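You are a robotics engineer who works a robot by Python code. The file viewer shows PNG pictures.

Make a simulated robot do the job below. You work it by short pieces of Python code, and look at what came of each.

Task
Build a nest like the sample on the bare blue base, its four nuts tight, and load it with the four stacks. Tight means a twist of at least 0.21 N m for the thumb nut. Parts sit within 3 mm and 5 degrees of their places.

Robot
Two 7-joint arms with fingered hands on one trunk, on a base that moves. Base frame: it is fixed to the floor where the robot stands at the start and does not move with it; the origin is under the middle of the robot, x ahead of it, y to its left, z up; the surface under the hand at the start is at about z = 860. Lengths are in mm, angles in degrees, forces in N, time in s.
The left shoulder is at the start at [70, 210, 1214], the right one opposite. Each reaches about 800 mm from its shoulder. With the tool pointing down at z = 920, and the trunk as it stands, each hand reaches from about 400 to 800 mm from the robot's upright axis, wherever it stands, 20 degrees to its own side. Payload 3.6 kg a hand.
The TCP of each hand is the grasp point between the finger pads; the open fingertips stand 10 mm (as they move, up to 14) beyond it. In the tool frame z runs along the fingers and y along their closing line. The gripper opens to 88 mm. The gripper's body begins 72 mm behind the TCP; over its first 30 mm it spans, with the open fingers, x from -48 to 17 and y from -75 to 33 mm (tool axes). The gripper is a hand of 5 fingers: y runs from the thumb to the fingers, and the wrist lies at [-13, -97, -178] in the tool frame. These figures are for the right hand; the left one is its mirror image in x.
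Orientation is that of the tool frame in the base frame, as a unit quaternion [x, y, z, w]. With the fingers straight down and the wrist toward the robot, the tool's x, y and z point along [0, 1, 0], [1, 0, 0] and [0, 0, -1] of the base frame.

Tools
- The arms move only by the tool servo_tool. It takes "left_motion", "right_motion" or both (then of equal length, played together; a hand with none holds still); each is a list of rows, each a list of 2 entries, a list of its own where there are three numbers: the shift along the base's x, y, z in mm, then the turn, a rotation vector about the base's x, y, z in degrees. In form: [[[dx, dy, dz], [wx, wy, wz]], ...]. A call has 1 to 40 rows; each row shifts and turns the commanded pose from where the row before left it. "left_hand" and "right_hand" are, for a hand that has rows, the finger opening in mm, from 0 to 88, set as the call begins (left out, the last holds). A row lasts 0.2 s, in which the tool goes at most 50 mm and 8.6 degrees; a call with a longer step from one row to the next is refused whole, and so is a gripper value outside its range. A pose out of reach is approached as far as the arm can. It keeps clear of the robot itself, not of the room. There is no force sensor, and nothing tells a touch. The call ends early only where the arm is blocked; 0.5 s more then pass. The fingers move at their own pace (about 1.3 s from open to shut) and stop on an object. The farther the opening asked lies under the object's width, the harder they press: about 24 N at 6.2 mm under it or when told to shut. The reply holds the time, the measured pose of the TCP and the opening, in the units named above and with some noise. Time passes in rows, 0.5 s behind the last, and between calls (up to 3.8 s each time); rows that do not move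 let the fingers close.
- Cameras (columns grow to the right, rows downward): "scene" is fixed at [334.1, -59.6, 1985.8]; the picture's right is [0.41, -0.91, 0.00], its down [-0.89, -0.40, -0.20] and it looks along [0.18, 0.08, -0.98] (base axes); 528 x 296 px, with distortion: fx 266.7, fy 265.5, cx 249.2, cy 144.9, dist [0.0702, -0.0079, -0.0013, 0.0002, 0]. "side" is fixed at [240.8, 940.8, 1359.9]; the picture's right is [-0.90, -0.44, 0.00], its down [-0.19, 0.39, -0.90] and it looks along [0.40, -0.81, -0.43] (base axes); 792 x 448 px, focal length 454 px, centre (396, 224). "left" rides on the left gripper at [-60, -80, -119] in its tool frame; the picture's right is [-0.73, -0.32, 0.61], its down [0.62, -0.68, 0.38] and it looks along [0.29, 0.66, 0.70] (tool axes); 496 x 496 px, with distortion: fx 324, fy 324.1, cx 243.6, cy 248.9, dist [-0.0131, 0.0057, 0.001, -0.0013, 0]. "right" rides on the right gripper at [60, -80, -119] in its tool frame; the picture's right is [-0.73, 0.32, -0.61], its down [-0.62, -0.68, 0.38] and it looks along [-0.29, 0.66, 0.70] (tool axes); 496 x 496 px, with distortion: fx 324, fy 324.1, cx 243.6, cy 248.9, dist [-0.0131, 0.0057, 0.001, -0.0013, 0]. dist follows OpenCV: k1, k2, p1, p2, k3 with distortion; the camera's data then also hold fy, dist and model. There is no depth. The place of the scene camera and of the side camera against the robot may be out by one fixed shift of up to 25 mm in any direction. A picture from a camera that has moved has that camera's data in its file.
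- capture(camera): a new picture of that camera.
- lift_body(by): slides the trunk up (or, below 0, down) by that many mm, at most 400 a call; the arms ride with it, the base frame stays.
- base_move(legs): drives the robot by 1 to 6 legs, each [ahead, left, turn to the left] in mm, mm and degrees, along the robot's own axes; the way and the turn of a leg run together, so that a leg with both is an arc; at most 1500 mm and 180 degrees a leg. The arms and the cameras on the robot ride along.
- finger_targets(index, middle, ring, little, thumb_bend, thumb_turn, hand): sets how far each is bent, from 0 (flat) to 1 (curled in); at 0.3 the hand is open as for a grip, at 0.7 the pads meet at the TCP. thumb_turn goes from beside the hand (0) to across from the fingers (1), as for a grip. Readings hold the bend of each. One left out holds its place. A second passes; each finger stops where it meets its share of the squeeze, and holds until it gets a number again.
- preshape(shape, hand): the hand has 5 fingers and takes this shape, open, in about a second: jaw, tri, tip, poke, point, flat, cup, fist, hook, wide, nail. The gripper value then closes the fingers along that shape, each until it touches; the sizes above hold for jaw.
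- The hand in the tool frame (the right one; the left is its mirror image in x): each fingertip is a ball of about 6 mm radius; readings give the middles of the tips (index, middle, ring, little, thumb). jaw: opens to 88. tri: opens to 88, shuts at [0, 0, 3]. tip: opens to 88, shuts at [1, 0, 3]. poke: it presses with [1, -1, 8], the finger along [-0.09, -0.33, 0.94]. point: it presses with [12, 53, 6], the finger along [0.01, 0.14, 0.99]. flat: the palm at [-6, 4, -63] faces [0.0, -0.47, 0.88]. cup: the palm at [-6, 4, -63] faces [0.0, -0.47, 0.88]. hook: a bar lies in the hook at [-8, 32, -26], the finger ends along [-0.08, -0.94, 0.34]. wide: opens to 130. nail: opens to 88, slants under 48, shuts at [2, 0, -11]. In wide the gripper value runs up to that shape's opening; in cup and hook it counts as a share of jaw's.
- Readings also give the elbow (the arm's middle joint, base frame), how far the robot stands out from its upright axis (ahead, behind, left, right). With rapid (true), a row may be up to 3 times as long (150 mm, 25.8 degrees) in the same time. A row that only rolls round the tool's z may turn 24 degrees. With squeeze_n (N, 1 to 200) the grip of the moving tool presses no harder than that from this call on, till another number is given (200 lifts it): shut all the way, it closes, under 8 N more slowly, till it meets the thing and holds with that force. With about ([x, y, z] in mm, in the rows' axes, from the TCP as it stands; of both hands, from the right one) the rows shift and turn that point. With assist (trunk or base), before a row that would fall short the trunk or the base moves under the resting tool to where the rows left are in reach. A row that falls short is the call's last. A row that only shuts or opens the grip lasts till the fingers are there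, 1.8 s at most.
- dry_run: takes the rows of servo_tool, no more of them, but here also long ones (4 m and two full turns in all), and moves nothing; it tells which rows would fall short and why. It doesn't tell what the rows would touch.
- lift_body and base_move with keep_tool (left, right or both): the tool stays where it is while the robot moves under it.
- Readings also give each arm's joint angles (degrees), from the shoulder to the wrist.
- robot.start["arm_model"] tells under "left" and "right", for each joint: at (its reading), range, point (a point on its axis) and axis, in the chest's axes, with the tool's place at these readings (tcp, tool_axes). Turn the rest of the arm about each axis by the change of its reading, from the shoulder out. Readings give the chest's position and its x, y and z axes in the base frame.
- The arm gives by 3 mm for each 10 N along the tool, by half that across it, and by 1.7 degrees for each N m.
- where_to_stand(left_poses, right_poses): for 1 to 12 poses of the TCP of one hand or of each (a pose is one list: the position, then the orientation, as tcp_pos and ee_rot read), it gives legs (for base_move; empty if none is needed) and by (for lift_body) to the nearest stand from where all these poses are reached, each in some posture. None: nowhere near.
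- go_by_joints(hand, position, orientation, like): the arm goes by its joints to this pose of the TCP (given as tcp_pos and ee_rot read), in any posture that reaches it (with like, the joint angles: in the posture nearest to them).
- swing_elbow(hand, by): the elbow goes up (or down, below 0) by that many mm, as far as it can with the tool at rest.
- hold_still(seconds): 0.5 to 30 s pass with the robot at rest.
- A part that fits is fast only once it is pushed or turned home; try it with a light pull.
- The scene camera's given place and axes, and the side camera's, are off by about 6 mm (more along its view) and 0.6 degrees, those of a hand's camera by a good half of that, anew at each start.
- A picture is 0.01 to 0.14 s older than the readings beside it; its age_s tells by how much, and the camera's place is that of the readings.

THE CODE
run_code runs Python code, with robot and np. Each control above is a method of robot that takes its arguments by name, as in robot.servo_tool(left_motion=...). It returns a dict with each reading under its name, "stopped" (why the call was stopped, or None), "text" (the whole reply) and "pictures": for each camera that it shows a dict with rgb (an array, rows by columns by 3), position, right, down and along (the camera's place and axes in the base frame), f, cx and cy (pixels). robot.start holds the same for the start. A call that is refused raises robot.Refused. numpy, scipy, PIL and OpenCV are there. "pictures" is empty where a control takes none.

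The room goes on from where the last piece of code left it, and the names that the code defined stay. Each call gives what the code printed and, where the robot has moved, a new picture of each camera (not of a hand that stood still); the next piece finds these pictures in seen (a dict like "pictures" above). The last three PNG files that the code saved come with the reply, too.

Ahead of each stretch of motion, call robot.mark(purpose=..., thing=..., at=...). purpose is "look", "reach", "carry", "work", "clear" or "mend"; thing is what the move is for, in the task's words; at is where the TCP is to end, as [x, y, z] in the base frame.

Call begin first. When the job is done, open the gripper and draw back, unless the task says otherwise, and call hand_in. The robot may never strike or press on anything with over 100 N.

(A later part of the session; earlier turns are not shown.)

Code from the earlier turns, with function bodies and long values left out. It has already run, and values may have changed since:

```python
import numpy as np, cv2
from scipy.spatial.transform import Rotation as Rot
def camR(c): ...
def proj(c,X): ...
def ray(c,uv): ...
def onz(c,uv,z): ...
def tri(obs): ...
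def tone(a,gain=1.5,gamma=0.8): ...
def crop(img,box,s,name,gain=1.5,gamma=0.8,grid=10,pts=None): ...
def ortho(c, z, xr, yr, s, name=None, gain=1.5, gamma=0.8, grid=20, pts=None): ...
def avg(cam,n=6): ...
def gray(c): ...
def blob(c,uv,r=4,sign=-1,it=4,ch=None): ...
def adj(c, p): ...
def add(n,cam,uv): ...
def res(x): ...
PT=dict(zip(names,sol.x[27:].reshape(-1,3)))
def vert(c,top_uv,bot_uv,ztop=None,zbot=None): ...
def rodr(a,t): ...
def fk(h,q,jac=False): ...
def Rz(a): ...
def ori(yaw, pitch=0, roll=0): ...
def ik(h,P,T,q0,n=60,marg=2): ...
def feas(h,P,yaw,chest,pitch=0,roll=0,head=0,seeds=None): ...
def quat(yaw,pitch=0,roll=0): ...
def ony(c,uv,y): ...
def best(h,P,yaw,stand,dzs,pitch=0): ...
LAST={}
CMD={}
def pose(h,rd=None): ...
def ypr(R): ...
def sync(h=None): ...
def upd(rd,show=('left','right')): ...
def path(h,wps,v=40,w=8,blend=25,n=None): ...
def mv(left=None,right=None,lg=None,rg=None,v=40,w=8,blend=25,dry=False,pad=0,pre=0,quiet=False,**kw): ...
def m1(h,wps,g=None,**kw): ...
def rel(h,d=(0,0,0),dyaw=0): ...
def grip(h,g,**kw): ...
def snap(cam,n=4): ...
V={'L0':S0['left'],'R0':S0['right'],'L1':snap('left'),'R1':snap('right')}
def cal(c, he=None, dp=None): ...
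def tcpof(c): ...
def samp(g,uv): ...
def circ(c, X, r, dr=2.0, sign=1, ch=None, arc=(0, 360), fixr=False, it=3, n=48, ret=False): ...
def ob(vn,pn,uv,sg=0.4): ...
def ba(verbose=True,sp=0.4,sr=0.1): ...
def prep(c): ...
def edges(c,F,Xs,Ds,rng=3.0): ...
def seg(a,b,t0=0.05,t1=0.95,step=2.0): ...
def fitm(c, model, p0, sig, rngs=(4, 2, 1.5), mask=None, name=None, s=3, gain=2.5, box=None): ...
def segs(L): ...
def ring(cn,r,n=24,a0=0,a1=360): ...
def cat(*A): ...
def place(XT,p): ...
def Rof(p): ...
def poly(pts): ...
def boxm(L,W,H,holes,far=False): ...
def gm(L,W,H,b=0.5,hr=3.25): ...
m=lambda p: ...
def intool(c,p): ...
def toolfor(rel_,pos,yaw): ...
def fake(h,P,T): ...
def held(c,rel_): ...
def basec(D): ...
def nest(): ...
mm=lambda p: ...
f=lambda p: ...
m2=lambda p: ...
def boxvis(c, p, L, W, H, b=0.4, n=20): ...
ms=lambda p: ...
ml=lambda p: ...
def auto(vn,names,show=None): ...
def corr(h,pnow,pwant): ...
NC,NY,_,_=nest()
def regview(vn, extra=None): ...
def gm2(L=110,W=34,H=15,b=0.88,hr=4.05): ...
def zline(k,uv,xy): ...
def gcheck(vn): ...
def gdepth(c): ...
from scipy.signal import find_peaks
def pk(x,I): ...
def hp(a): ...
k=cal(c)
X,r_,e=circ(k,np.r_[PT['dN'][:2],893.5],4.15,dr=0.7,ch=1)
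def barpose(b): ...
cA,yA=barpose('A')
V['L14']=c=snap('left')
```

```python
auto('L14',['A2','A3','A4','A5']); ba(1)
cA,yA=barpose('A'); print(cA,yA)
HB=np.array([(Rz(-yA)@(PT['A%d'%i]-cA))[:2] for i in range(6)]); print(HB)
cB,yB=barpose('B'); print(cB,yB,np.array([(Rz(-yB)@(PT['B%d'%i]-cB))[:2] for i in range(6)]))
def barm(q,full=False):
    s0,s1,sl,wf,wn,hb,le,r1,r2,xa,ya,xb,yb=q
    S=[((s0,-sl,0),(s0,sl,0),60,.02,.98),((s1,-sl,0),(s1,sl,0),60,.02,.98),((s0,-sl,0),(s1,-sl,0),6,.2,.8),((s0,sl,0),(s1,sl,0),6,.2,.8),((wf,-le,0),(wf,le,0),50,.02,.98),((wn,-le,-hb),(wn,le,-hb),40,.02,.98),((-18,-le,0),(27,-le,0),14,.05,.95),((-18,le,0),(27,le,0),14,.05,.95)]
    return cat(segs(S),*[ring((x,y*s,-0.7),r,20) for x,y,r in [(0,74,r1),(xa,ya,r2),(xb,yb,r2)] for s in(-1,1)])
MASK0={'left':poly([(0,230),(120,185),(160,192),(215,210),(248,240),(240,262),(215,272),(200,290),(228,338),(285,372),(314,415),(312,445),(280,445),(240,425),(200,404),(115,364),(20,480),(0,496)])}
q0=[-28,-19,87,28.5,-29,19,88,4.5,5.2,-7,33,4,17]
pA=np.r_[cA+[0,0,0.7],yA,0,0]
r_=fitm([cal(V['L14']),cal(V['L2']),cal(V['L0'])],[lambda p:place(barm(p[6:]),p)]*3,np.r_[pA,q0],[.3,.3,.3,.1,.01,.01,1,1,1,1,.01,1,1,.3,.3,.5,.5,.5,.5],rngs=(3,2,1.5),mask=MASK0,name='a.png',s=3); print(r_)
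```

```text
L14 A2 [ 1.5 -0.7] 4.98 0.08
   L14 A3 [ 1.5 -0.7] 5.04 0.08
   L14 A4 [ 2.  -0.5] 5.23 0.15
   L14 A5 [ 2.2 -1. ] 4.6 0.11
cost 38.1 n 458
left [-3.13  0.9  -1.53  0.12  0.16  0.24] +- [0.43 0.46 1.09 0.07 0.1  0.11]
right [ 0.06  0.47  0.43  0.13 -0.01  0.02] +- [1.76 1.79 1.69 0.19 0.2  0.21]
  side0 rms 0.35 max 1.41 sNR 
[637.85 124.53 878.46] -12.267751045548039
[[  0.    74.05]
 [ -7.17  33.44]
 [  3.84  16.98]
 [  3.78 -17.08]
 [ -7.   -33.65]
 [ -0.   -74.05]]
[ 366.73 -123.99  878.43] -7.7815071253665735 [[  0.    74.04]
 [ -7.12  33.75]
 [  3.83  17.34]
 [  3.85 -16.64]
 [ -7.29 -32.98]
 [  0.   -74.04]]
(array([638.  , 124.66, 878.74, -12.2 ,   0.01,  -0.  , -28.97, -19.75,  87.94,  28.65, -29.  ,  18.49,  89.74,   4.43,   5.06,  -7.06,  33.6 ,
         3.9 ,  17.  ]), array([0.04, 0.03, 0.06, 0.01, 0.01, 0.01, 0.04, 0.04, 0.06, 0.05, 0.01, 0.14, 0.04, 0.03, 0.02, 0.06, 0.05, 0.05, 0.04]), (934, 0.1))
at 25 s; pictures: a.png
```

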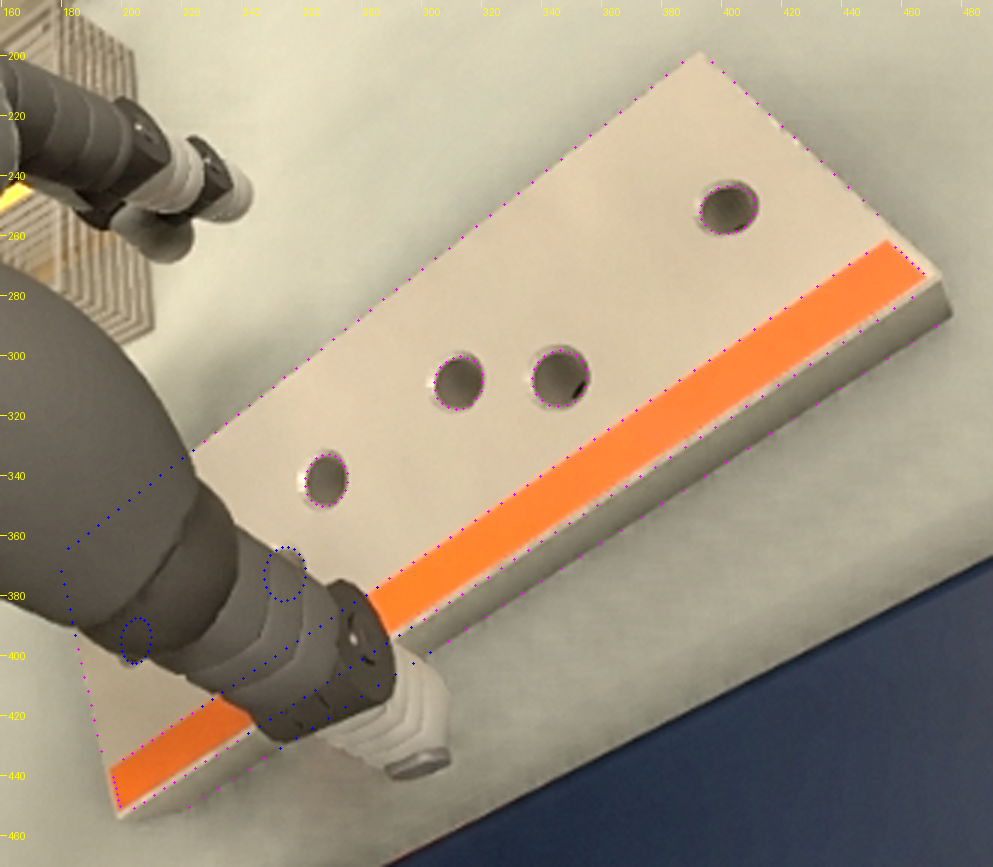

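```python
QB=r_[0][6:].copy(); pA=r_[0][:6].copy(); pA[4:]=0
mv(left=[((pA[0]+1.5,pA[1]-0.3,875),ori(pA[3]))],v=25,lg=78)
grip('left',0)
V['L15']=c=snap('left')
crop(c,(100,120,496,496),2.5,'a.png',gain=2.2,grid=20)
robot.mark(purpose='carry',thing='bar onto the right pair of studs, stripe inward',at=[462,78,897])
mv(left=[rel('left',(0,0,60))],v=25)
V['L16']=c=snap('left'); print(c['tips'][[0,1,4]].tolist())
crop(c,(100,120,496,496),2.5,'b.png',gain=2.2,grid=20)
```

```text
t=25.9 left pos [638.3 124.6 875.4] ypr [-12.34  -0.2    0.3 ] gap 77.7 err [-1.2  0.2  0.4] rot [ 0.34  0.13 -0.14]
["left joints allow a turn about the tool's z of: [30.0, -110.0]"]
t=27.5 left pos [638.4 124.6 875.5] ypr [-12.34  -0.11   0.23] gap 52.8 err [-1.1  0.2  0.5] rot [ 0.25  0.05 -0.14]
 tips [[-7.0, 32.8, 3.1], [7.4, 33.7, 3.1], [21.4, -4.8, -47.0], [29.9, -7.4, -52.5], [-0.5, -33.6, 1.9]]
t=28.8 left pos [638.1 125.6 933.5] ypr [-12.34  -0.11   0.23] gap 45.2 err [-1.4  1.2 -1.5] rot [ 0.25  0.05 -0.14]
["left joints allow a turn about the tool's z of: [110.0, -100.0]"]
[[-8.0, 32.4, 3.4], [8.7, 32.2, 3.1], [-0.1, -32.2, 3.7]]
at 29 s; pictures: scene, left, side, a.png, b.png
```

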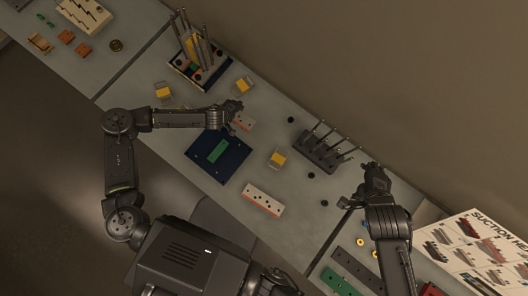

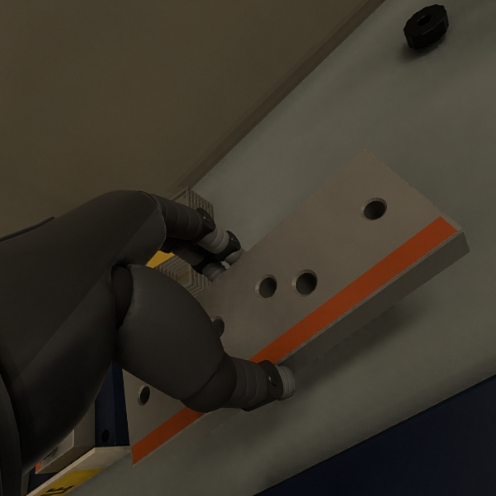

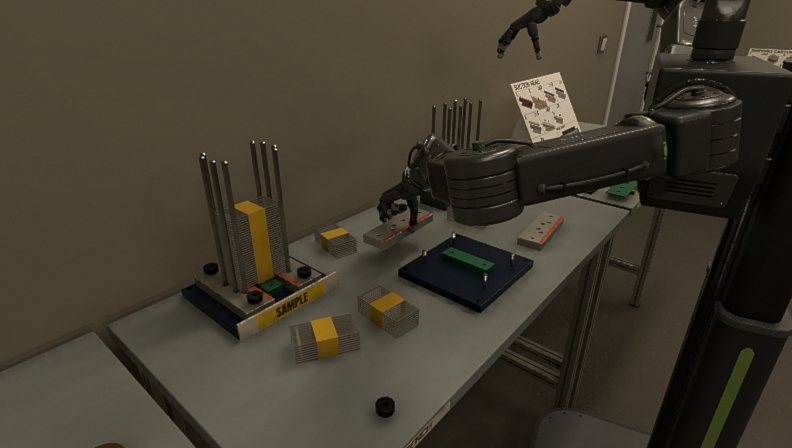

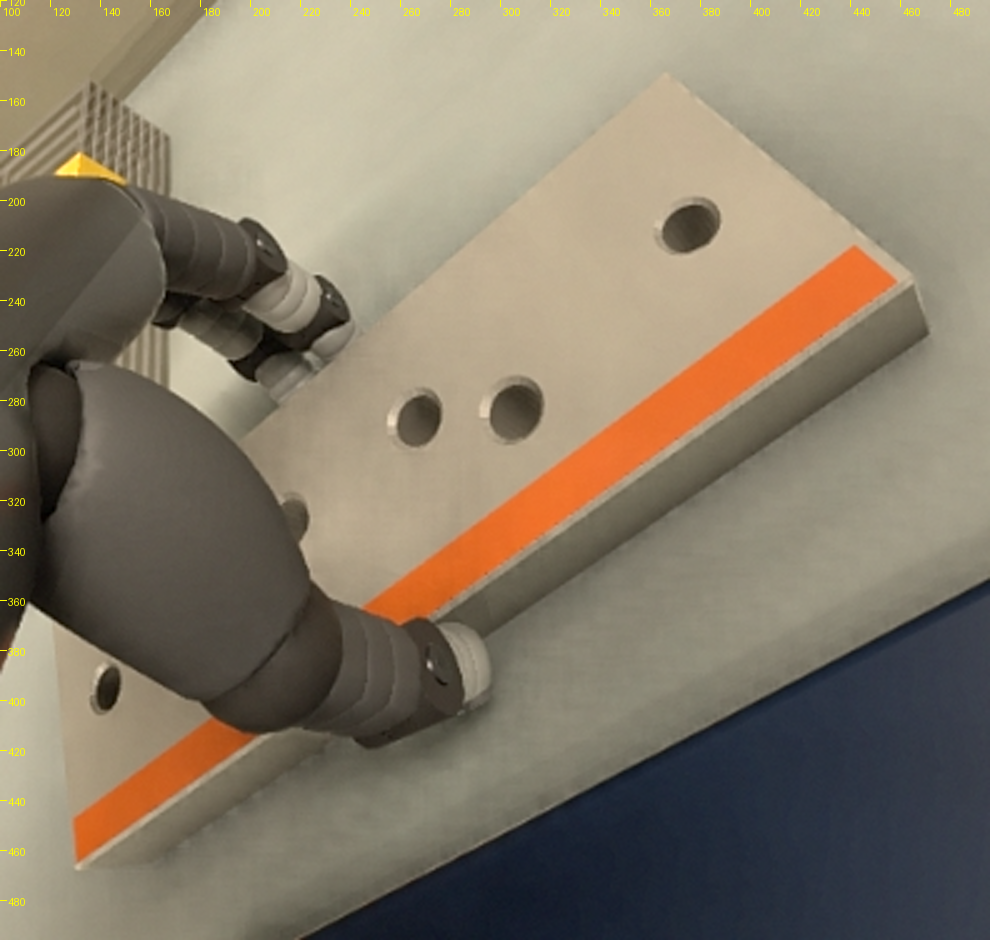

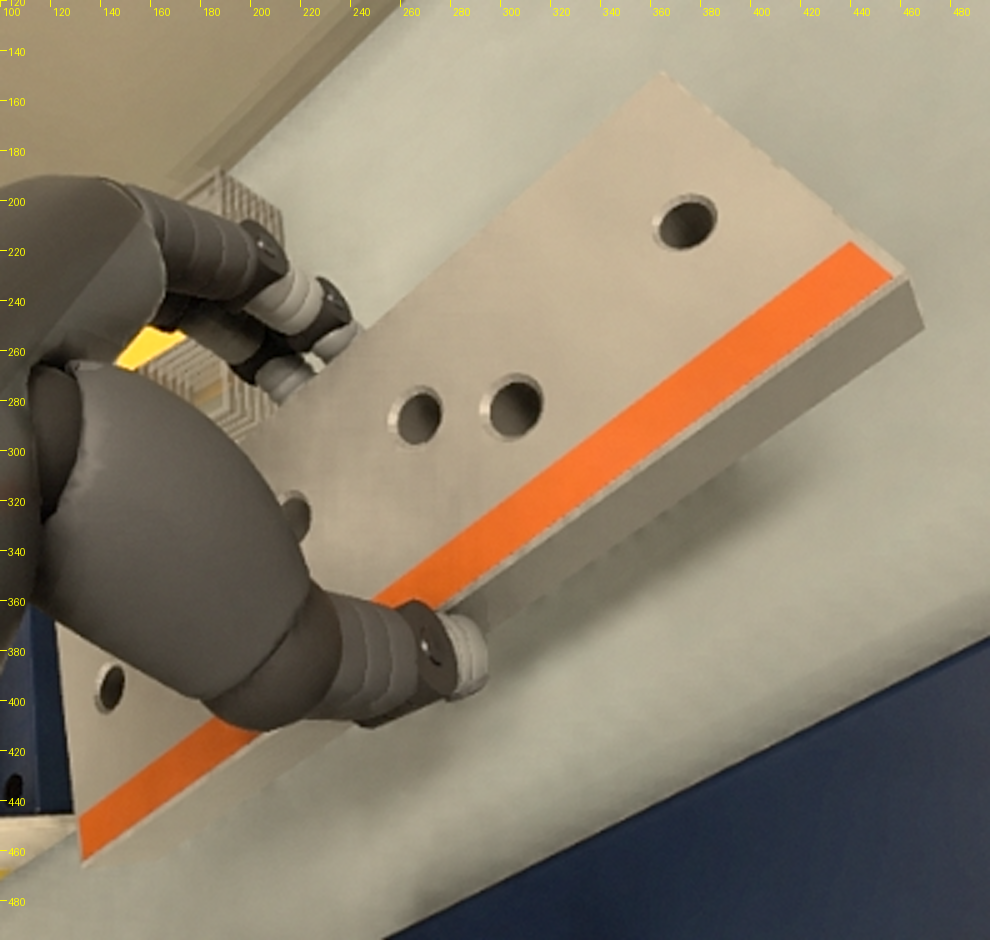

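```python
MASKB={'left':poly([(0,230),(120,185),(160,192),(212,208),(243,235),(247,258),(215,287),(202,298),(226,348),(285,360),(299,380),(296,400),(250,420),(200,416),(175,402),(112,364),(20,480),(0,496)])}
BM=barm(QB); mb=lambda p:place(BM,p)
p15=fitm(cal(V['L15']),mb,pA,[1,1,1,1,1,1],rngs=(4,3,2,1.5),mask=MASKB); print(p15)
Brel=intool(V['L15'],p15[0]); print(Brel[0])
ph=held(V['L16'],Brel)
p16=fitm(cal(V['L16']),mb,ph,[1,1,1,1,1,1],rngs=(4,3,2,1.5),mask=MASKB,name='a.png',s=2.5); print(p16,p16[0]-ph)
Brel=intool(V['L16'],p16[0]); print(Brel[0])
NC,NY,_,_=nest(); print(nest())
tR=(PT['sFR']+PT['sNR'])/2; print(tR)
P,T=toolfor(Brel,[tR[0],tR[1],tR[2]+18+9],NY-90); print(P,ypr(T))
wp=[((600,115,965),ori(-35)),(P+[25,8,28],Rz(12)@T),(P+[0,0,0.8],T)]
mv(left=wp,dry=True)
```

```text
(array([637.9 , 124.54, 878.97, -12.1 ,   0.1 ,   0.07]), array([0.03, 0.03, 0.05, 0.02, 0.04, 0.07]), (265, 0.19))
[-0.16 -0.48 -3.47]
(array([637.11, 125.01, 938.06, -12.  ,  -0.17,  -0.15]), array([0.03, 0.03, 0.05, 0.03, 0.04, 0.07]), (264, 0.18)) [-0.49 -0.52  1.09  0.1  -0.27 -0.22]
[-0.77 -0.85 -4.56]
(array([476.14, 130.53, 908.48]), np.float64(-14.269705759476693), np.float64(148.08269793968543), np.float64(109.93279979759014))
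[462.59  77.26 908.55]
[463.16  76.26 930.99] [-104.62   -0.26    0.4 ]
13 rows: every row is in reach
left fingertips at the last pose, as now bent (base frame): [[447.0, 48.0, 928.0], [462.0, 44.0, 928.0], [484.0, 76.0, 985.0], [494.0, 74.0, 990.0], [471.0, 108.0, 928.0]]
at 29 s; pictures: scene, side, a.png
```

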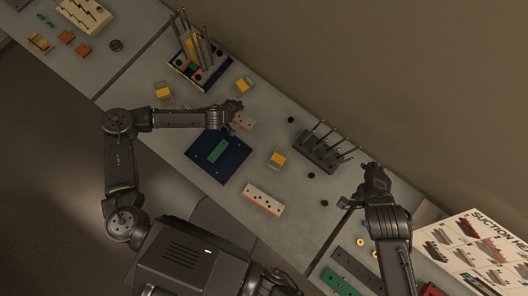

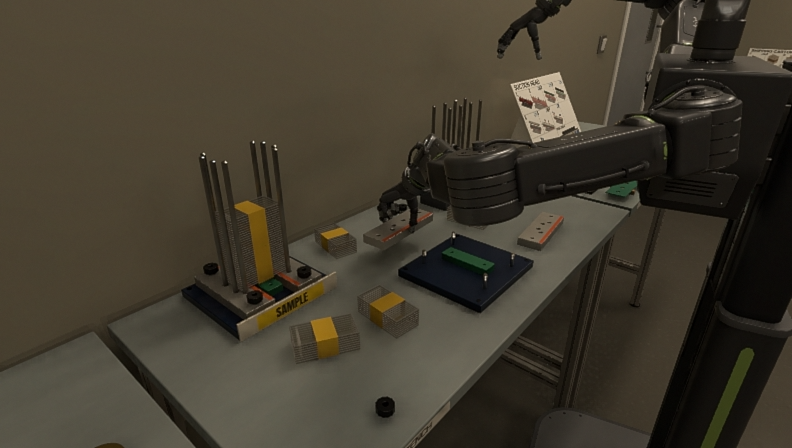

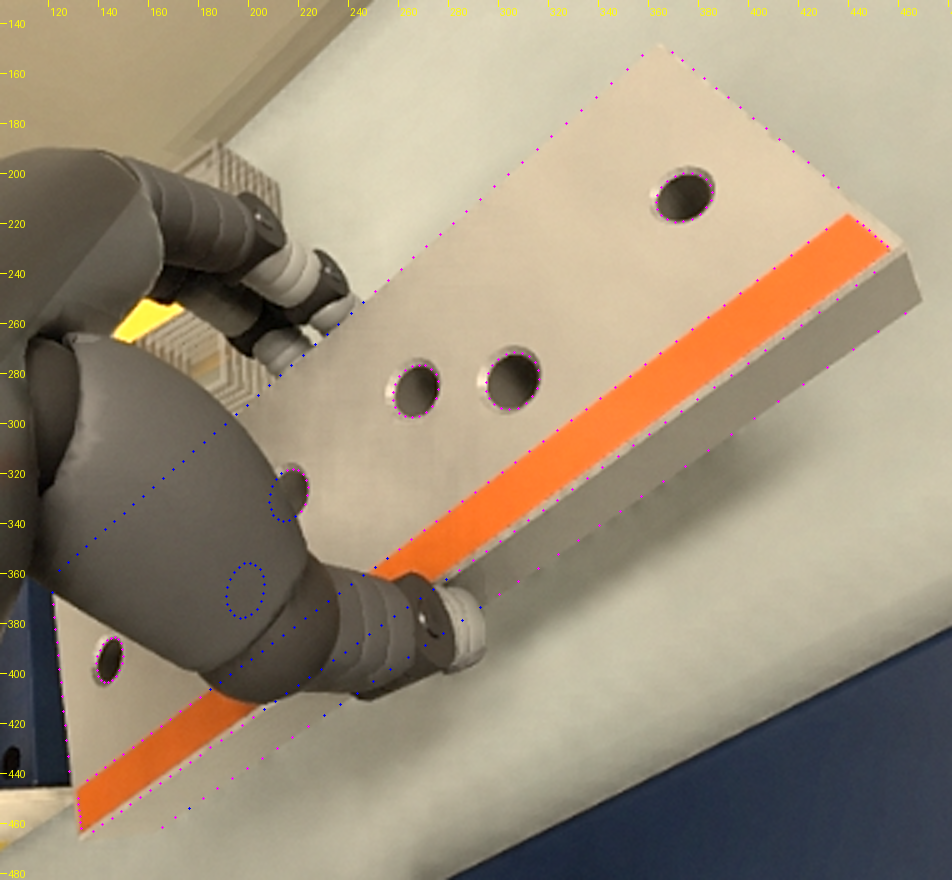

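```python
mv(left=wp)
V['L17']=c=snap('left'); ph=held(c,Brel)
p17=fitm(cal(c),mb,ph,[1,1,1,1,1,1],rngs=(4,3,2,1.5),mask=MASKB,name='a.png',s=2.2,box=(80,120,496,496)); print(p17,p17[0]-ph); pj=p17[0]
for n,y in [('sNR',-74),('sFR',74)]: print(n,Rof(pj)@[0,y,-18]+pj[:3]-PT[n])
k=cal(c); print(circ(k,PT['dN'],2.1,dr=1.5,sign=-1),PT['dN'])
crop(c,(380,330,480,430),8,'b.png',gain=2.2,pts=[proj(k,PT['dN']),proj(k,PT['dN']+[0,0,4])])
```

```text
t=31.9 left pos [462.8  76.6 930.7] ypr [-104.48   -0.31    0.65] gap 45.0 err [-0.4  0.3 -1.1] rot [-0.01 -0.26  0.14]
["left joints allow a turn about the tool's z of: [150.0, -90.0]"]
(array([ 462.58,   75.34,  933.05, -105.82,    0.27,    0.3 ]), array([0.05, 0.04, 0.07, 0.03, 0.05, 0.08]), (259, 0.26)) [ 0.37 -2.26 -2.21 -1.68  0.02  0.25]
sNR [0.65 0.07 6.03]
sFR [-0.47 -3.77  6.96]
(array([437.92, 140.04, 888.61]), np.float64(2.051004116694067), 0.009279151146385445) [437.31 140.4  888.61]
at 32 s; pictures: scene, left, side, a.png, b.png
```

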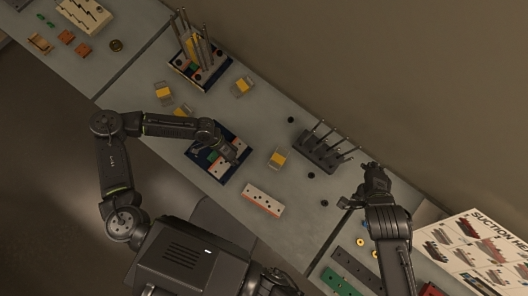

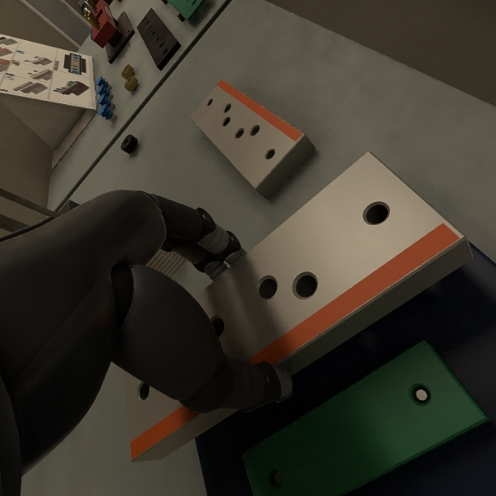

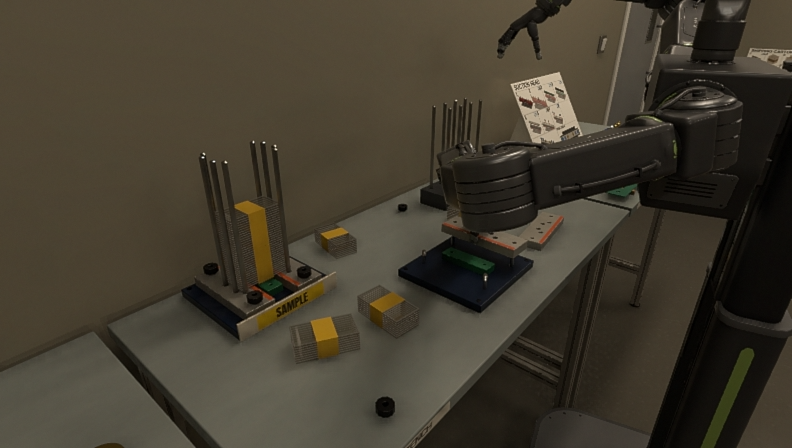

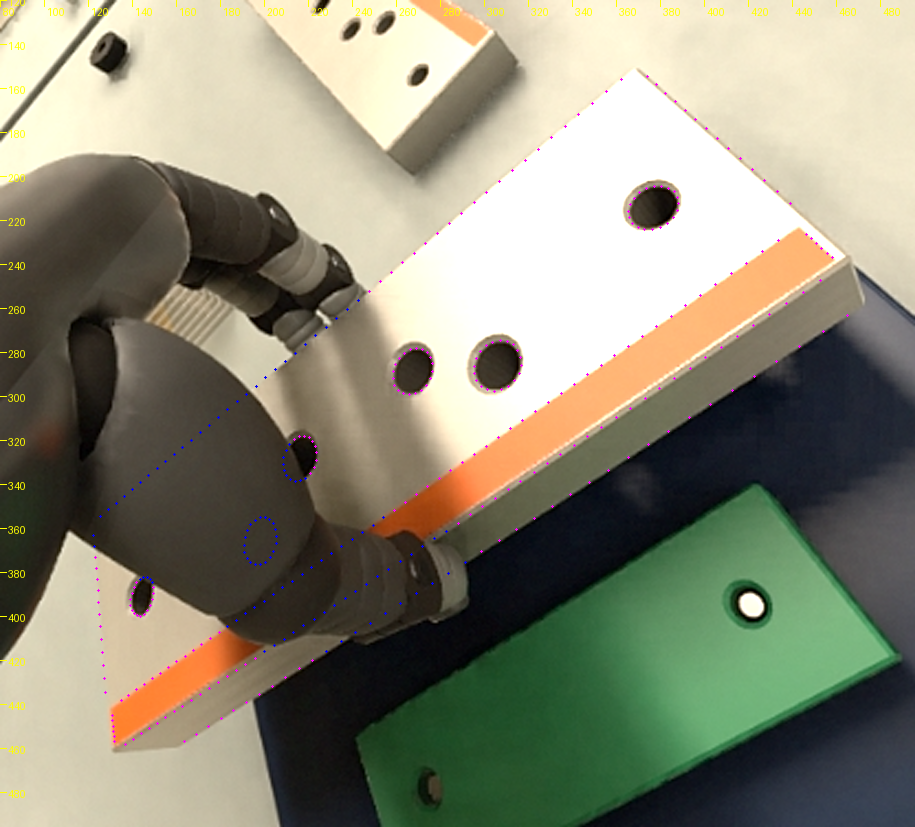

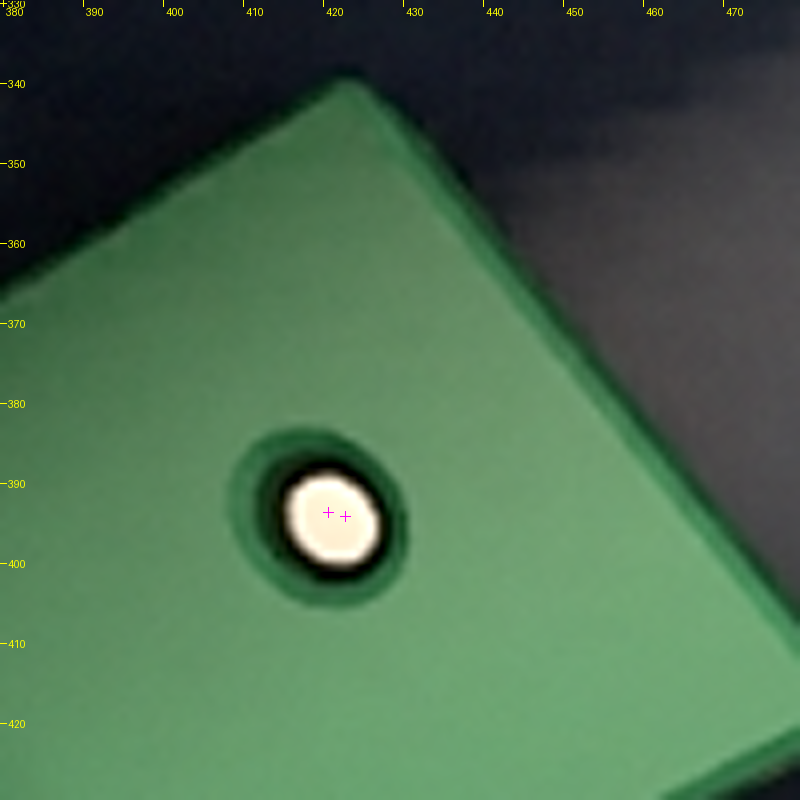

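```python
def regN(vn,extra=('B0','B1','B2','B3')):
    k=cal(V[vn]); X,r_,e=circ(k,PT['dN'],2.1,dr=1.5,sign=-1); print('  dN',X-PT['dN'],r_,e)
    if e<0.15 and abs(r_-2.07)<0.2: ob(vn,'dN',proj(k,X),0.25)
    auto(vn,list(extra)); regview(vn)
regN('L17')
pj=fitm(cal(c),mb,pj,[1,1,1,1,1,1],rngs=(3,2,1.5),mask=MASKB)[0]; print(pj)
want=np.array([tR[0],tR[1],tR[2]+18+1.5,NY-90,0,0])
mv(left=[corr('left',pj,want)],v=10)
Brel=intool(c,pj)
V['L18']=c=snap('left'); regN('L18'); ph=held(c,Brel)
r_=fitm(cal(c),mb,ph,[1,1,1,1,1,1],rngs=(3,2,1.5),mask=MASKB); print(r_,r_[0]-ph); pj=r_[0]
for n,y in [('sNR',-74),('sFR',74)]: print(n,Rof(pj)@[0,y,-18]+pj[:3]-PT[n])
```

```text
dN [ 0.61 -0.35  0.  ] 2.051004116694067 0.009279151146385445
   L17 B0 [-0.6  0. ] 4.4 0.1
   L17 B1 [-0.3 -0. ] 5.1 0.1
   L17 B2 [-0.3  0.1] 5.1 0.1
   L17 B3 [-0.1 -0.1] 5.1 0.1
  dp [-0.46  0.35 -0.17  0.    0.01  0.08] res 0.36
[ 462.09   75.7   932.88 -105.73    0.26    0.3 ]
t=32.4 left pos [463.1  77.  926.6] ypr [-103.09   -0.01    0.11] gap 45.0 err [-0.5 -0.8 -0.3] rot [0.05 0.01 0.07]
["left joints allow a turn about the tool's z of: [150.0, -90.0]"]
  dN [0.73 0.91 0.  ] 2.05811709307113 0.0038334148565928317
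   L18 B0 [-0.1  1.2] 4.4 0.1
   L18 B1 [-0.2  1.2] 5.1 0.1
   L18 B2 [-0.1  1. ] 5.1 0.1
   L18 B3 [-0.1  0.9] 5.1 0.1
  dp [-0.74 -0.89  0.03 -0.    0.02 -0.03] res 0.4
(array([ 462.2 ,   76.95,  929.04, -104.06,   -0.57,    0.1 ]), array([0.03, 0.04, 0.06, 0.03, 0.05, 0.08]), (257, 0.24)) [ 0.03  2.08  0.05  0.39 -0.29  0.12]
sNR [-0.59 -0.51  3.11]
sFR [-0.54  0.03  1.87]
at 32 s; pictures: scene, left, side
```

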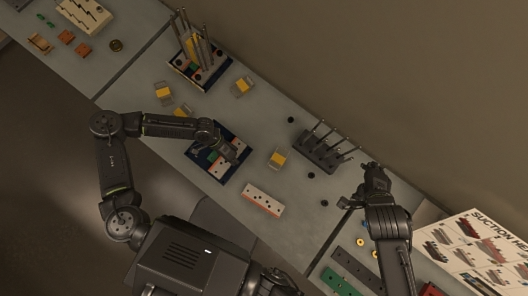

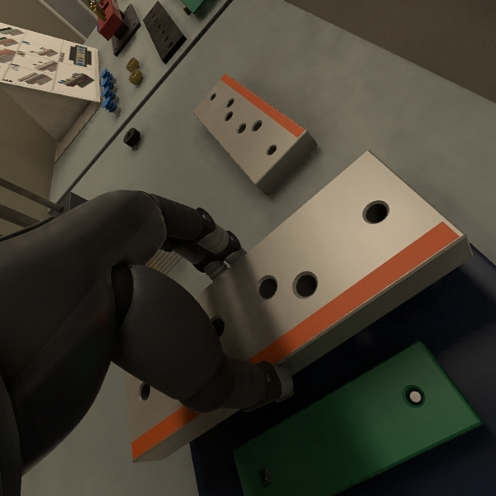

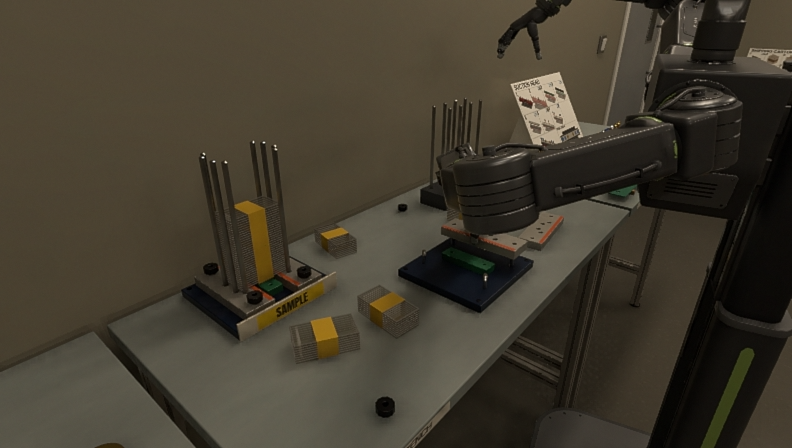

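```python
r_=fitm(cal(c),mb,pj,[1,1,1,1,1,1],rngs=(2,1.5),mask=MASKB,name='a.png',s=2.8,box=(120,140,490,480),gain=1.6); print(r_)
p17=held(V['L17'],Brel)
r_=fitm(cal(V['L17']),mb,p17,[1,1,1,1,1,1],rngs=(2,1.5),mask=MASKB,name='b.png',s=2.8,box=(120,140,490,480),gain=1.6); print(r_)
for vn,p in [('L17',r_[0]),('L18',pj)]:
    k=cal(V[vn]); P,T=tcpof(V[vn]); print(vn,intool(V[vn],p)[0],T.T@(k['position']-P),V[vn]['tcp'][0],V[vn]['position'])
```

```text
(array([ 462.23,   77.04,  929.03, -103.97,   -0.57,   -0.01]), array([0.03, 0.03, 0.06, 0.03, 0.05, 0.07]), (259, 0.2))
(array([ 462.1 ,   75.7 ,  932.89, -105.74,    0.25,    0.31]), array([0.04, 0.04, 0.06, 0.03, 0.05, 0.08]), (259, 0.24))
L17 [ 0.1   1.26 -2.37] [ -63.92  -77.58 -120.  ] [462.8  76.6 930.7] [ 422.1  167.5 1048.9]
L18 [-0.34 -0.78 -2.41] [ -64.41  -79.59 -120.03] [463.1  77.  926.6] [ 421.4  169.3 1045. ]
at 32 s; pictures: a.png, b.png
```

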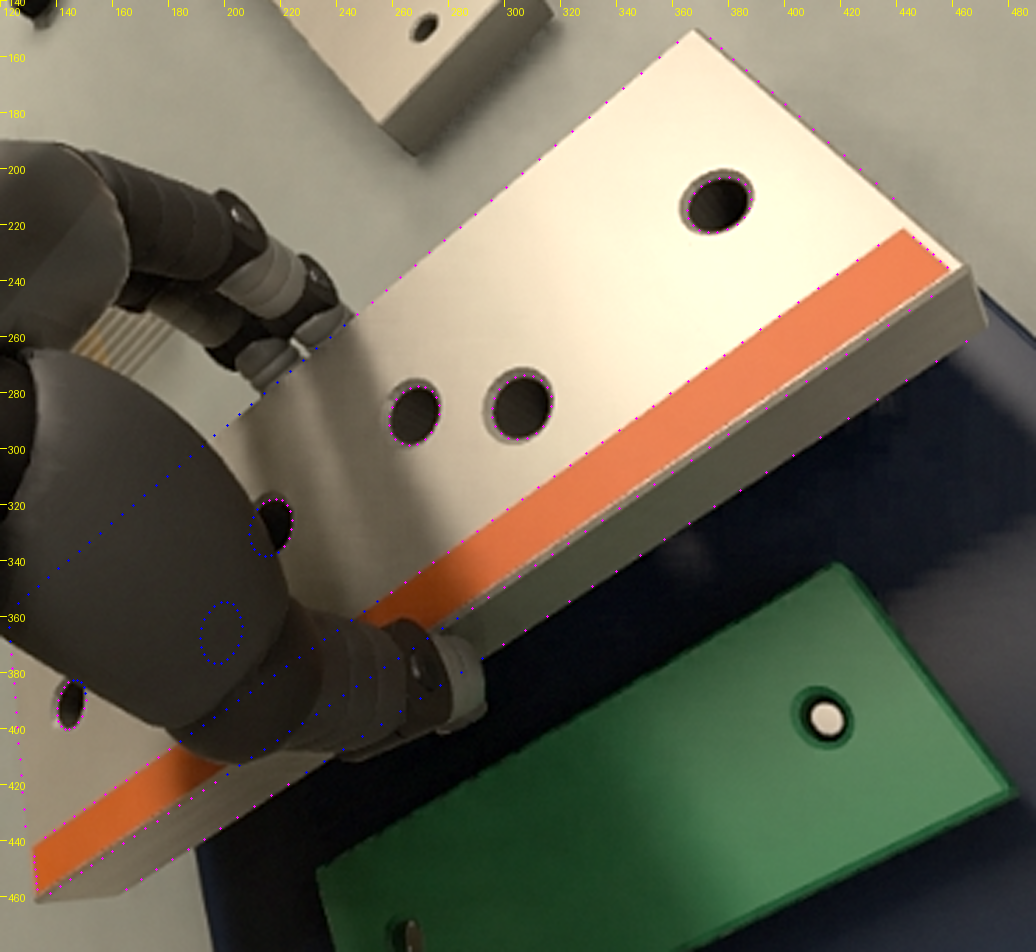

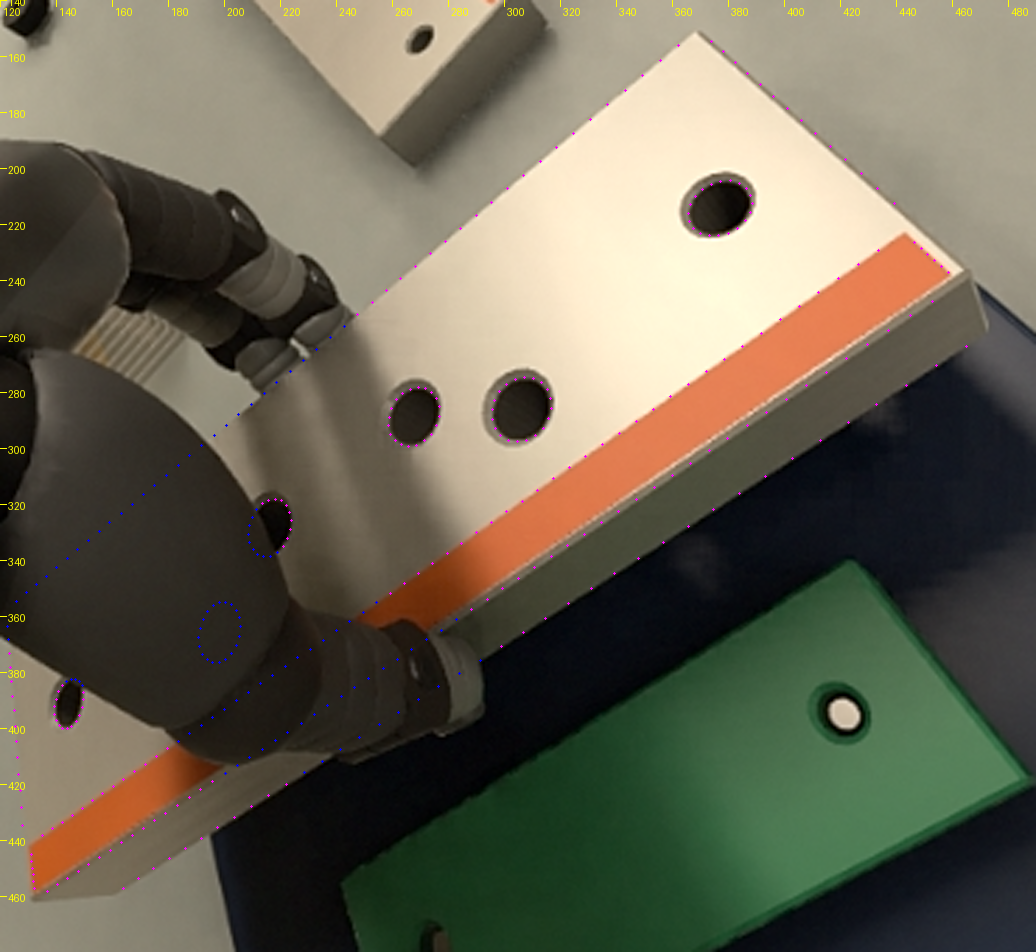

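```python
for vn,c_ in V.items():
    if c_['cam'] in('left','right'):
        P,T=c_['tcp']; dp=c_.get('dp',np.zeros(6))
        print(vn,T.T@(c_['position']-P),(T.T@camR(c_).T).T.ravel().round(3)*100,'| dp',dp[:3], 'cmd-cam',(T.T@(c_['position']-c_['cmd'][0])) if c_.get('cmd') else '')
```

```text
L0 [ -61.57  -80.57 -118.4 ] [-72.7 -32.1  60.7  62.2 -68.2  38.5  29.   65.7  69.5] | dp [ 0.06 -0.02 -0.14] cmd-cam 
R0 [  60.77  -80.17 -120.4 ] [-72.6  32.4 -60.6 -62.3 -68.2  38.3 -28.9  65.6  69.7] | dp [ 0.01  0.   -0.01] cmd-cam 
L1 [ -61.87  -81.13 -118.43] [-72.6 -32.2  60.8  62.3 -68.3  38.2  29.2  65.6  69.6] | dp [-0.22 -0.12 -0.02] cmd-cam [ -61.87  -81.13 -118.43]
R1 [  60.4  -81.1 -118.8] [-72.8  32.1 -60.5 -62.  -68.4  38.4 -29.1  65.6  69.7] | dp [0. 0. 0.] cmd-cam [  60.4  -81.1 -118.8]
L2 [ -60.63  -80.28 -119.86] [-72.6 -32.1  60.8  62.3 -68.1  38.4  29.1  65.8  69.5] | dp [-0.03 -0.45 -0.14] cmd-cam [ -60.07  -81.5  -118.76]
L3 [ -60.24  -79.62 -120.03] [-72.8 -32.1  60.6  62.1 -68.3  38.4  29.   65.6  69.7] | dp [-0.28 -0.12 -0.08] cmd-cam [ -61.79  -78.45 -119.13]
L4 [ -60.83  -81.31 -118.1 ] [-72.7 -32.2  60.7  62.4 -67.9  38.7  28.8  66.   69.4] | dp [0.23 0.01 0.14] cmd-cam [ -61.68  -81.37 -117.1 ]
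L5 [ -60.97  -81.32 -118.1 ] [-72.6 -32.2  60.8  62.4 -67.9  38.6  28.9  66.   69.4] | dp [0.14 0.03 0.08] cmd-cam [ -61.68  -81.37 -117.  ]
L6 [ -63.06  -78.14 -118.5 ] [-72.7 -32.2  60.7  62.2 -68.2  38.4  29.1  65.7  69.6] | dp [ 0.82  0.41 -0.05] cmd-cam [ -63.36  -76.4  -116.8 ]
L7 [ -60.12  -77.99 -118.38] [-72.6 -32.5  60.6  62.4 -68.1  38.3  28.8  65.7  69.7] | dp [-0.21 -0.04  0.14] cmd-cam [ -60.25  -78.73 -118.8 ]
L8 [ -61.17  -79.66 -119.5 ] [-72.6 -32.4  60.7  62.4 -68.1  38.3  28.9  65.7  69.7] | dp [ 0.12 -0.52  0.04] cmd-cam [ -61.74  -79.66 -119.2 ]
L9 [ -59.66  -78.52 -119.38] [-72.6 -32.4  60.7  62.4 -68.2  38.2  29.   65.6  69.7] | dp [-0.18  0.36 -0.4 ] cmd-cam [ -61.65  -79.58 -119.49]
L10 [ -59.97  -78.46 -118.  ] [-72.6 -32.2  60.7  62.4 -68.1  38.4  29.   65.8  69.5] | dp [ 0.53 -0.07  0.1 ] cmd-cam [ -62.44  -78.42 -121.68]
L11 [ -61.15  -79.02 -117.97] [-72.6 -32.4  60.7  62.4 -68.2  38.2  29.   65.5  69.7] | dp [-0.22 -0.3   0.49] cmd-cam [ -61.78  -79.25 -127.28]
L12 [ -60.38  -78.27 -117.87] [-72.7 -32.1  60.7  62.2 -68.2  38.4  29.1  65.7  69.6] | dp [-0.69  0.35 -0.21] cmd-cam [ -61.08  -78.76 -117.68]
L13 [ -58.92  -80.02 -118.12] [-72.5 -32.4  60.8  62.5 -67.9  38.4  28.9  65.9  69.5] | dp [-0.11  0.03  0.03] cmd-cam [ -61.5   -78.62 -127.89]
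L14 [ -61.45  -81.45 -119.2 ] [-72.7 -32.3  60.6  62.3 -68.1  38.4  28.8  65.7  69.6] | dp [0.17 0.46 0.05] cmd-cam [ -61.25  -81.59 -118.  ]
L15 [ -60.57  -79.5  -118.4 ] [-72.7 -32.2  60.7  62.3 -68.2  38.4  29.   65.7  69.6] | dp [0. 0. 0.] cmd-cam [ -60.58  -80.63 -118.9 ]
L16 [ -61.02  -80.64 -120.2 ] [-72.5 -32.5  60.7  62.5 -68.   38.3  28.8  65.7  69.6] | dp [0. 0. 0.] cmd-cam [ -60.12  -82.27 -118.69]
L17 [ -60.78  -78.49 -118.47] [-72.5 -32.5  60.7  62.5 -68.1  38.2  29.   65.6  69.7] | dp [-0.46  0.35 -0.17] cmd-cam [ -61.23  -78.73 -117.39]
L18 [ -61.28  -80.49 -118.5 ] [-72.7 -32.1  60.7  62.2 -68.3  38.3  29.2  65.6  69.6] | dp [-0.74 -0.89  0.03] cmd-cam [ -61.62  -79.55 -118.16]
at 32 s; pictures: none, as the robot has not moved
```

```python
Ls=[c_ for c_ in V.values() if c_['cam']=='left']
tL=np.mean([c_['tcp'][1].T@(c_['position']-c_['tcp'][0]) for c_ in Ls],0)
RL=Rot.from_matrix(np.array([c_['tcp'][1].T@camR(c_).T for c_ in Ls])).mean().as_matrix(); print(tL,RL.T)
tL=np.array([-60.4,-79.85,-118.8])
Mx=np.diag([-1,1,1.]); MOUNT={'left':(tL,RL),'right':(Mx@tL,Mx@RL@Mx)}
print(MOUNT['right'][1].T)
def rigid(c):
    if 'tcp_read' not in c: c['tcp_read']=c['tcp']
    t,R=MOUNT[c['cam']]; T=Rot.from_matrix(camR(c).T@R.T).as_matrix(); c['tcp']=(c['position']-T@t,T); return c
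for c_ in V.values():
    if c_['cam'] in('left','right'): rigid(c_)
def snap(cam,n=4):
    cs=[robot.capture(camera=cam)['pictures'][cam] for i in range(n)]
    c=dict(cs[-1]); c['rgb']=np.mean([k['rgb'].astype(np.float32) for k in cs],0); c['cam']=cam
    if cam in('left','right'): c['tcp']=pose(cam); c['tips']=np.array(LAST['rd'][cam+'_fingertips']); c['cmd']=CMD.get(cam); rigid(c)
    return c
ba(1,sp=0.5)
for vn,c_ in V.items():
    if c_.get('cmd'):
        P,T=tcpof(c_); print(vn,'true-cmd',P-c_['cmd'][0],np.degrees(Rot.from_matrix(T@c_['cmd'][1].T).as_rotvec()),' read-true',c_['tcp_read'][0]-P)
NC,NY,_,_=nest(); tR=(PT['sFR']+PT['sNR'])/2
pj=fitm(cal(V['L18']),mb,pj,[1,1,1,1,1,1],rngs=(2,1.5),mask=MASKB)[0]
for n,y in [('sNR',-74),('sFR',74)]: print(n,Rof(pj)@[0,y,-18]+pj[:3]-PT[n])
Brel=intool(V['L18'],pj); print(Brel[0],pj,tcpof(V['L18'])[0])
```

```text
[ -60.82  -79.73 -118.71] [[-0.73 -0.32  0.61]
 [ 0.62 -0.68  0.38]
 [ 0.29  0.66  0.7 ]]
[[-0.73  0.32 -0.61]
 [-0.62 -0.68  0.38]
 [-0.29  0.66  0.7 ]]
cost 37.9 n 478
left [-3.03  0.98 -2.19  0.1   0.17  0.22] +- [0.45 0.48 1.1  0.07 0.1  0.11]
right [0.14 0.65 0.06 0.11 0.01 0.01] +- [1.77 1.8  1.7  0.19 0.2  0.21]
  side0 rms 0.35 max 1.43 sNR 
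L1 true-cmd [-1.76 -1.35 -0.38] [0.07 0.1  0.06]  read-true [1.76 1.35 0.38]
R1 true-cmd [-1.53 -0.07 -0.16] [ 0.1   0.04 -0.19]  read-true [1.53 0.07 0.16]
L2 true-cmd [-1.24  0.63  0.03] [0.13 0.03 0.33]  read-true [ 0.34  0.37 -1.13]
L3 true-cmd [-0.35 -1.86  0.08] [0.01 0.25 0.1 ]  read-true [ 0.22 -0.07 -0.98]
L4 true-cmd [-1.57 -0.45 -1.38] [-0.07 -0.02  0.03]  read-true [ 0.97 -0.15  0.38]
L5 true-cmd [-1.58 -0.36 -1.48] [-0.05 -0.06  0.07]  read-true [ 1.08 -0.14  0.38]
L6 true-cmd [-2.25 -2.46 -2.02] [-0.14 -0.29  0.18]  read-true [1.75 0.76 0.32]
L7 true-cmd [-0.39 -0.98  0.06] [ 0.11 -0.22  0.22]  read-true [0.44 1.73 0.35]
L8 true-cmd [-1.17 -0.25  0.39] [ 0.2   0.05 -0.07]  read-true [ 0.61  0.39 -0.68]
L9 true-cmd [-1.26  0.57  0.18] [ 0.23 -0.01  0.11]  read-true [-0.39  0.98 -0.07]
L10 true-cmd [-1.72 -0.97  3.12] [ 0.14 -0.01  0.18]  read-true [-0.63  1.62  0.59]
L11 true-cmd [-1.42 -0.18  8.85] [ 0.22 -0.19  0.17]  read-true [0.96 0.73 0.46]
L12 true-cmd [-1.49 -0.53 -1.31] [0.14 0.07 0.11]  read-true [0.93 1.17 1.12]
L13 true-cmd [-1.5  -1.03  9.3 ] [ 0.13 -0.19  0.12]  read-true [-1.25  0.47  0.5 ]
L14 true-cmd [-1.71 -0.19 -0.84] [ 0.12  0.18 -0.02]  read-true [ 1.61  0.43 -0.36]
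L15 true-cmd [-0.84  0.01  0.07] [ 0.22  0.06 -0.09]  read-true [-0.25  0.23  0.43]
L16 true-cmd [-2.27  0.61 -0.15] [ 0.26  0.09 -0.27]  read-true [ 0.87  0.63 -1.35]
L17 true-cmd [-1.26 -0.27 -1.62] [ 0.06 -0.34  0.13]  read-true [0.9  0.62 0.53]
L18 true-cmd [-1.48 -0.57 -0.58] [ 0.08 -0.01  0.18]  read-true [ 0.93 -0.27  0.23]
sNR [-0.58 -0.65  2.94]
sFR [-0.4   0.08  1.73]
[ 0.41  0.11 -3.4 ] [ 462.53   77.07  929.77 -103.96   -0.56   -0.03] [462.17  77.27 926.37]
at 32 s; pictures: none, as the robot has not moved
```

```python
def fold(h,d,w=(0,0,0)): CMD[h]=(CMD[h][0]+np.array(d,float),Rot.from_rotvec(np.radians(w)).as_matrix()@CMD[h][1])
fold('left',(-1.4,-0.5,-0.6),(0.13,0,0.1)); fold('right',(-1.5,0,-0.2))
w_=corr('left',pj,np.array([tR[0],tR[1],pj[2]-1,NY-90,0,0]))
mv(left=[w_,(np.r_[w_[0][:2],899.5],w_[1])],v=8,blend=1)
V['L19']=c=snap('left'); regN('L19'); ph=held(c,Brel)
r_=fitm(cal(c),mb,ph,[1,1,1,1,1,1],rngs=(3,2,1.5),mask=MASKB,name='a.png',s=2.5,gain=1.6,box=(120,140,496,496)); print(r_,r_[0]-ph); pj=r_[0]
for n,y in [('sNR',-74),('sFR',74)]: print(n,Rof(pj)@[0,y,-18]+pj[:3]-PT[n])
```

```text
t=33.8 left pos [462.6  78.8 899.8] ypr [-103.55   -0.3     0.54] gap 45.0 err [0.  1.1 0.3] rot [ 0.21  0.07 -0.2 ]
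["left joints allow a turn about the tool's z of: [160.0, -90.0]"]
  dN [-0.38 -0.09  0.  ] 2.05370166881378 0.0018696579835506544
   L19 B0 [-0.1 -0.5] 3.94 0.12
   L19 B1 [-0.3 -0.8] 5.1 0.1
   L19 B2 [-0.3 -0.6] 5.1 0.1
   L19 B3 [-0.2 -0.7] 5.1 0.1
  dp [ 0.34  0.04 -0.18  0.07 -0.03 -0.03] res 0.39
(array([ 462.68,   77.66,  903.72, -103.95,   -0.69,    0.21]), array([0.03, 0.03, 0.06, 0.03, 0.05, 0.07]), (255, 0.21)) [-0.03  0.19 -0.02  0.48 -0.42 -0.16]
sNR [ -0.45   0.01 -22.94]
sFR [ -0.27   0.77 -24.49]
at 34 s; pictures: scene, left, side, a.png
```

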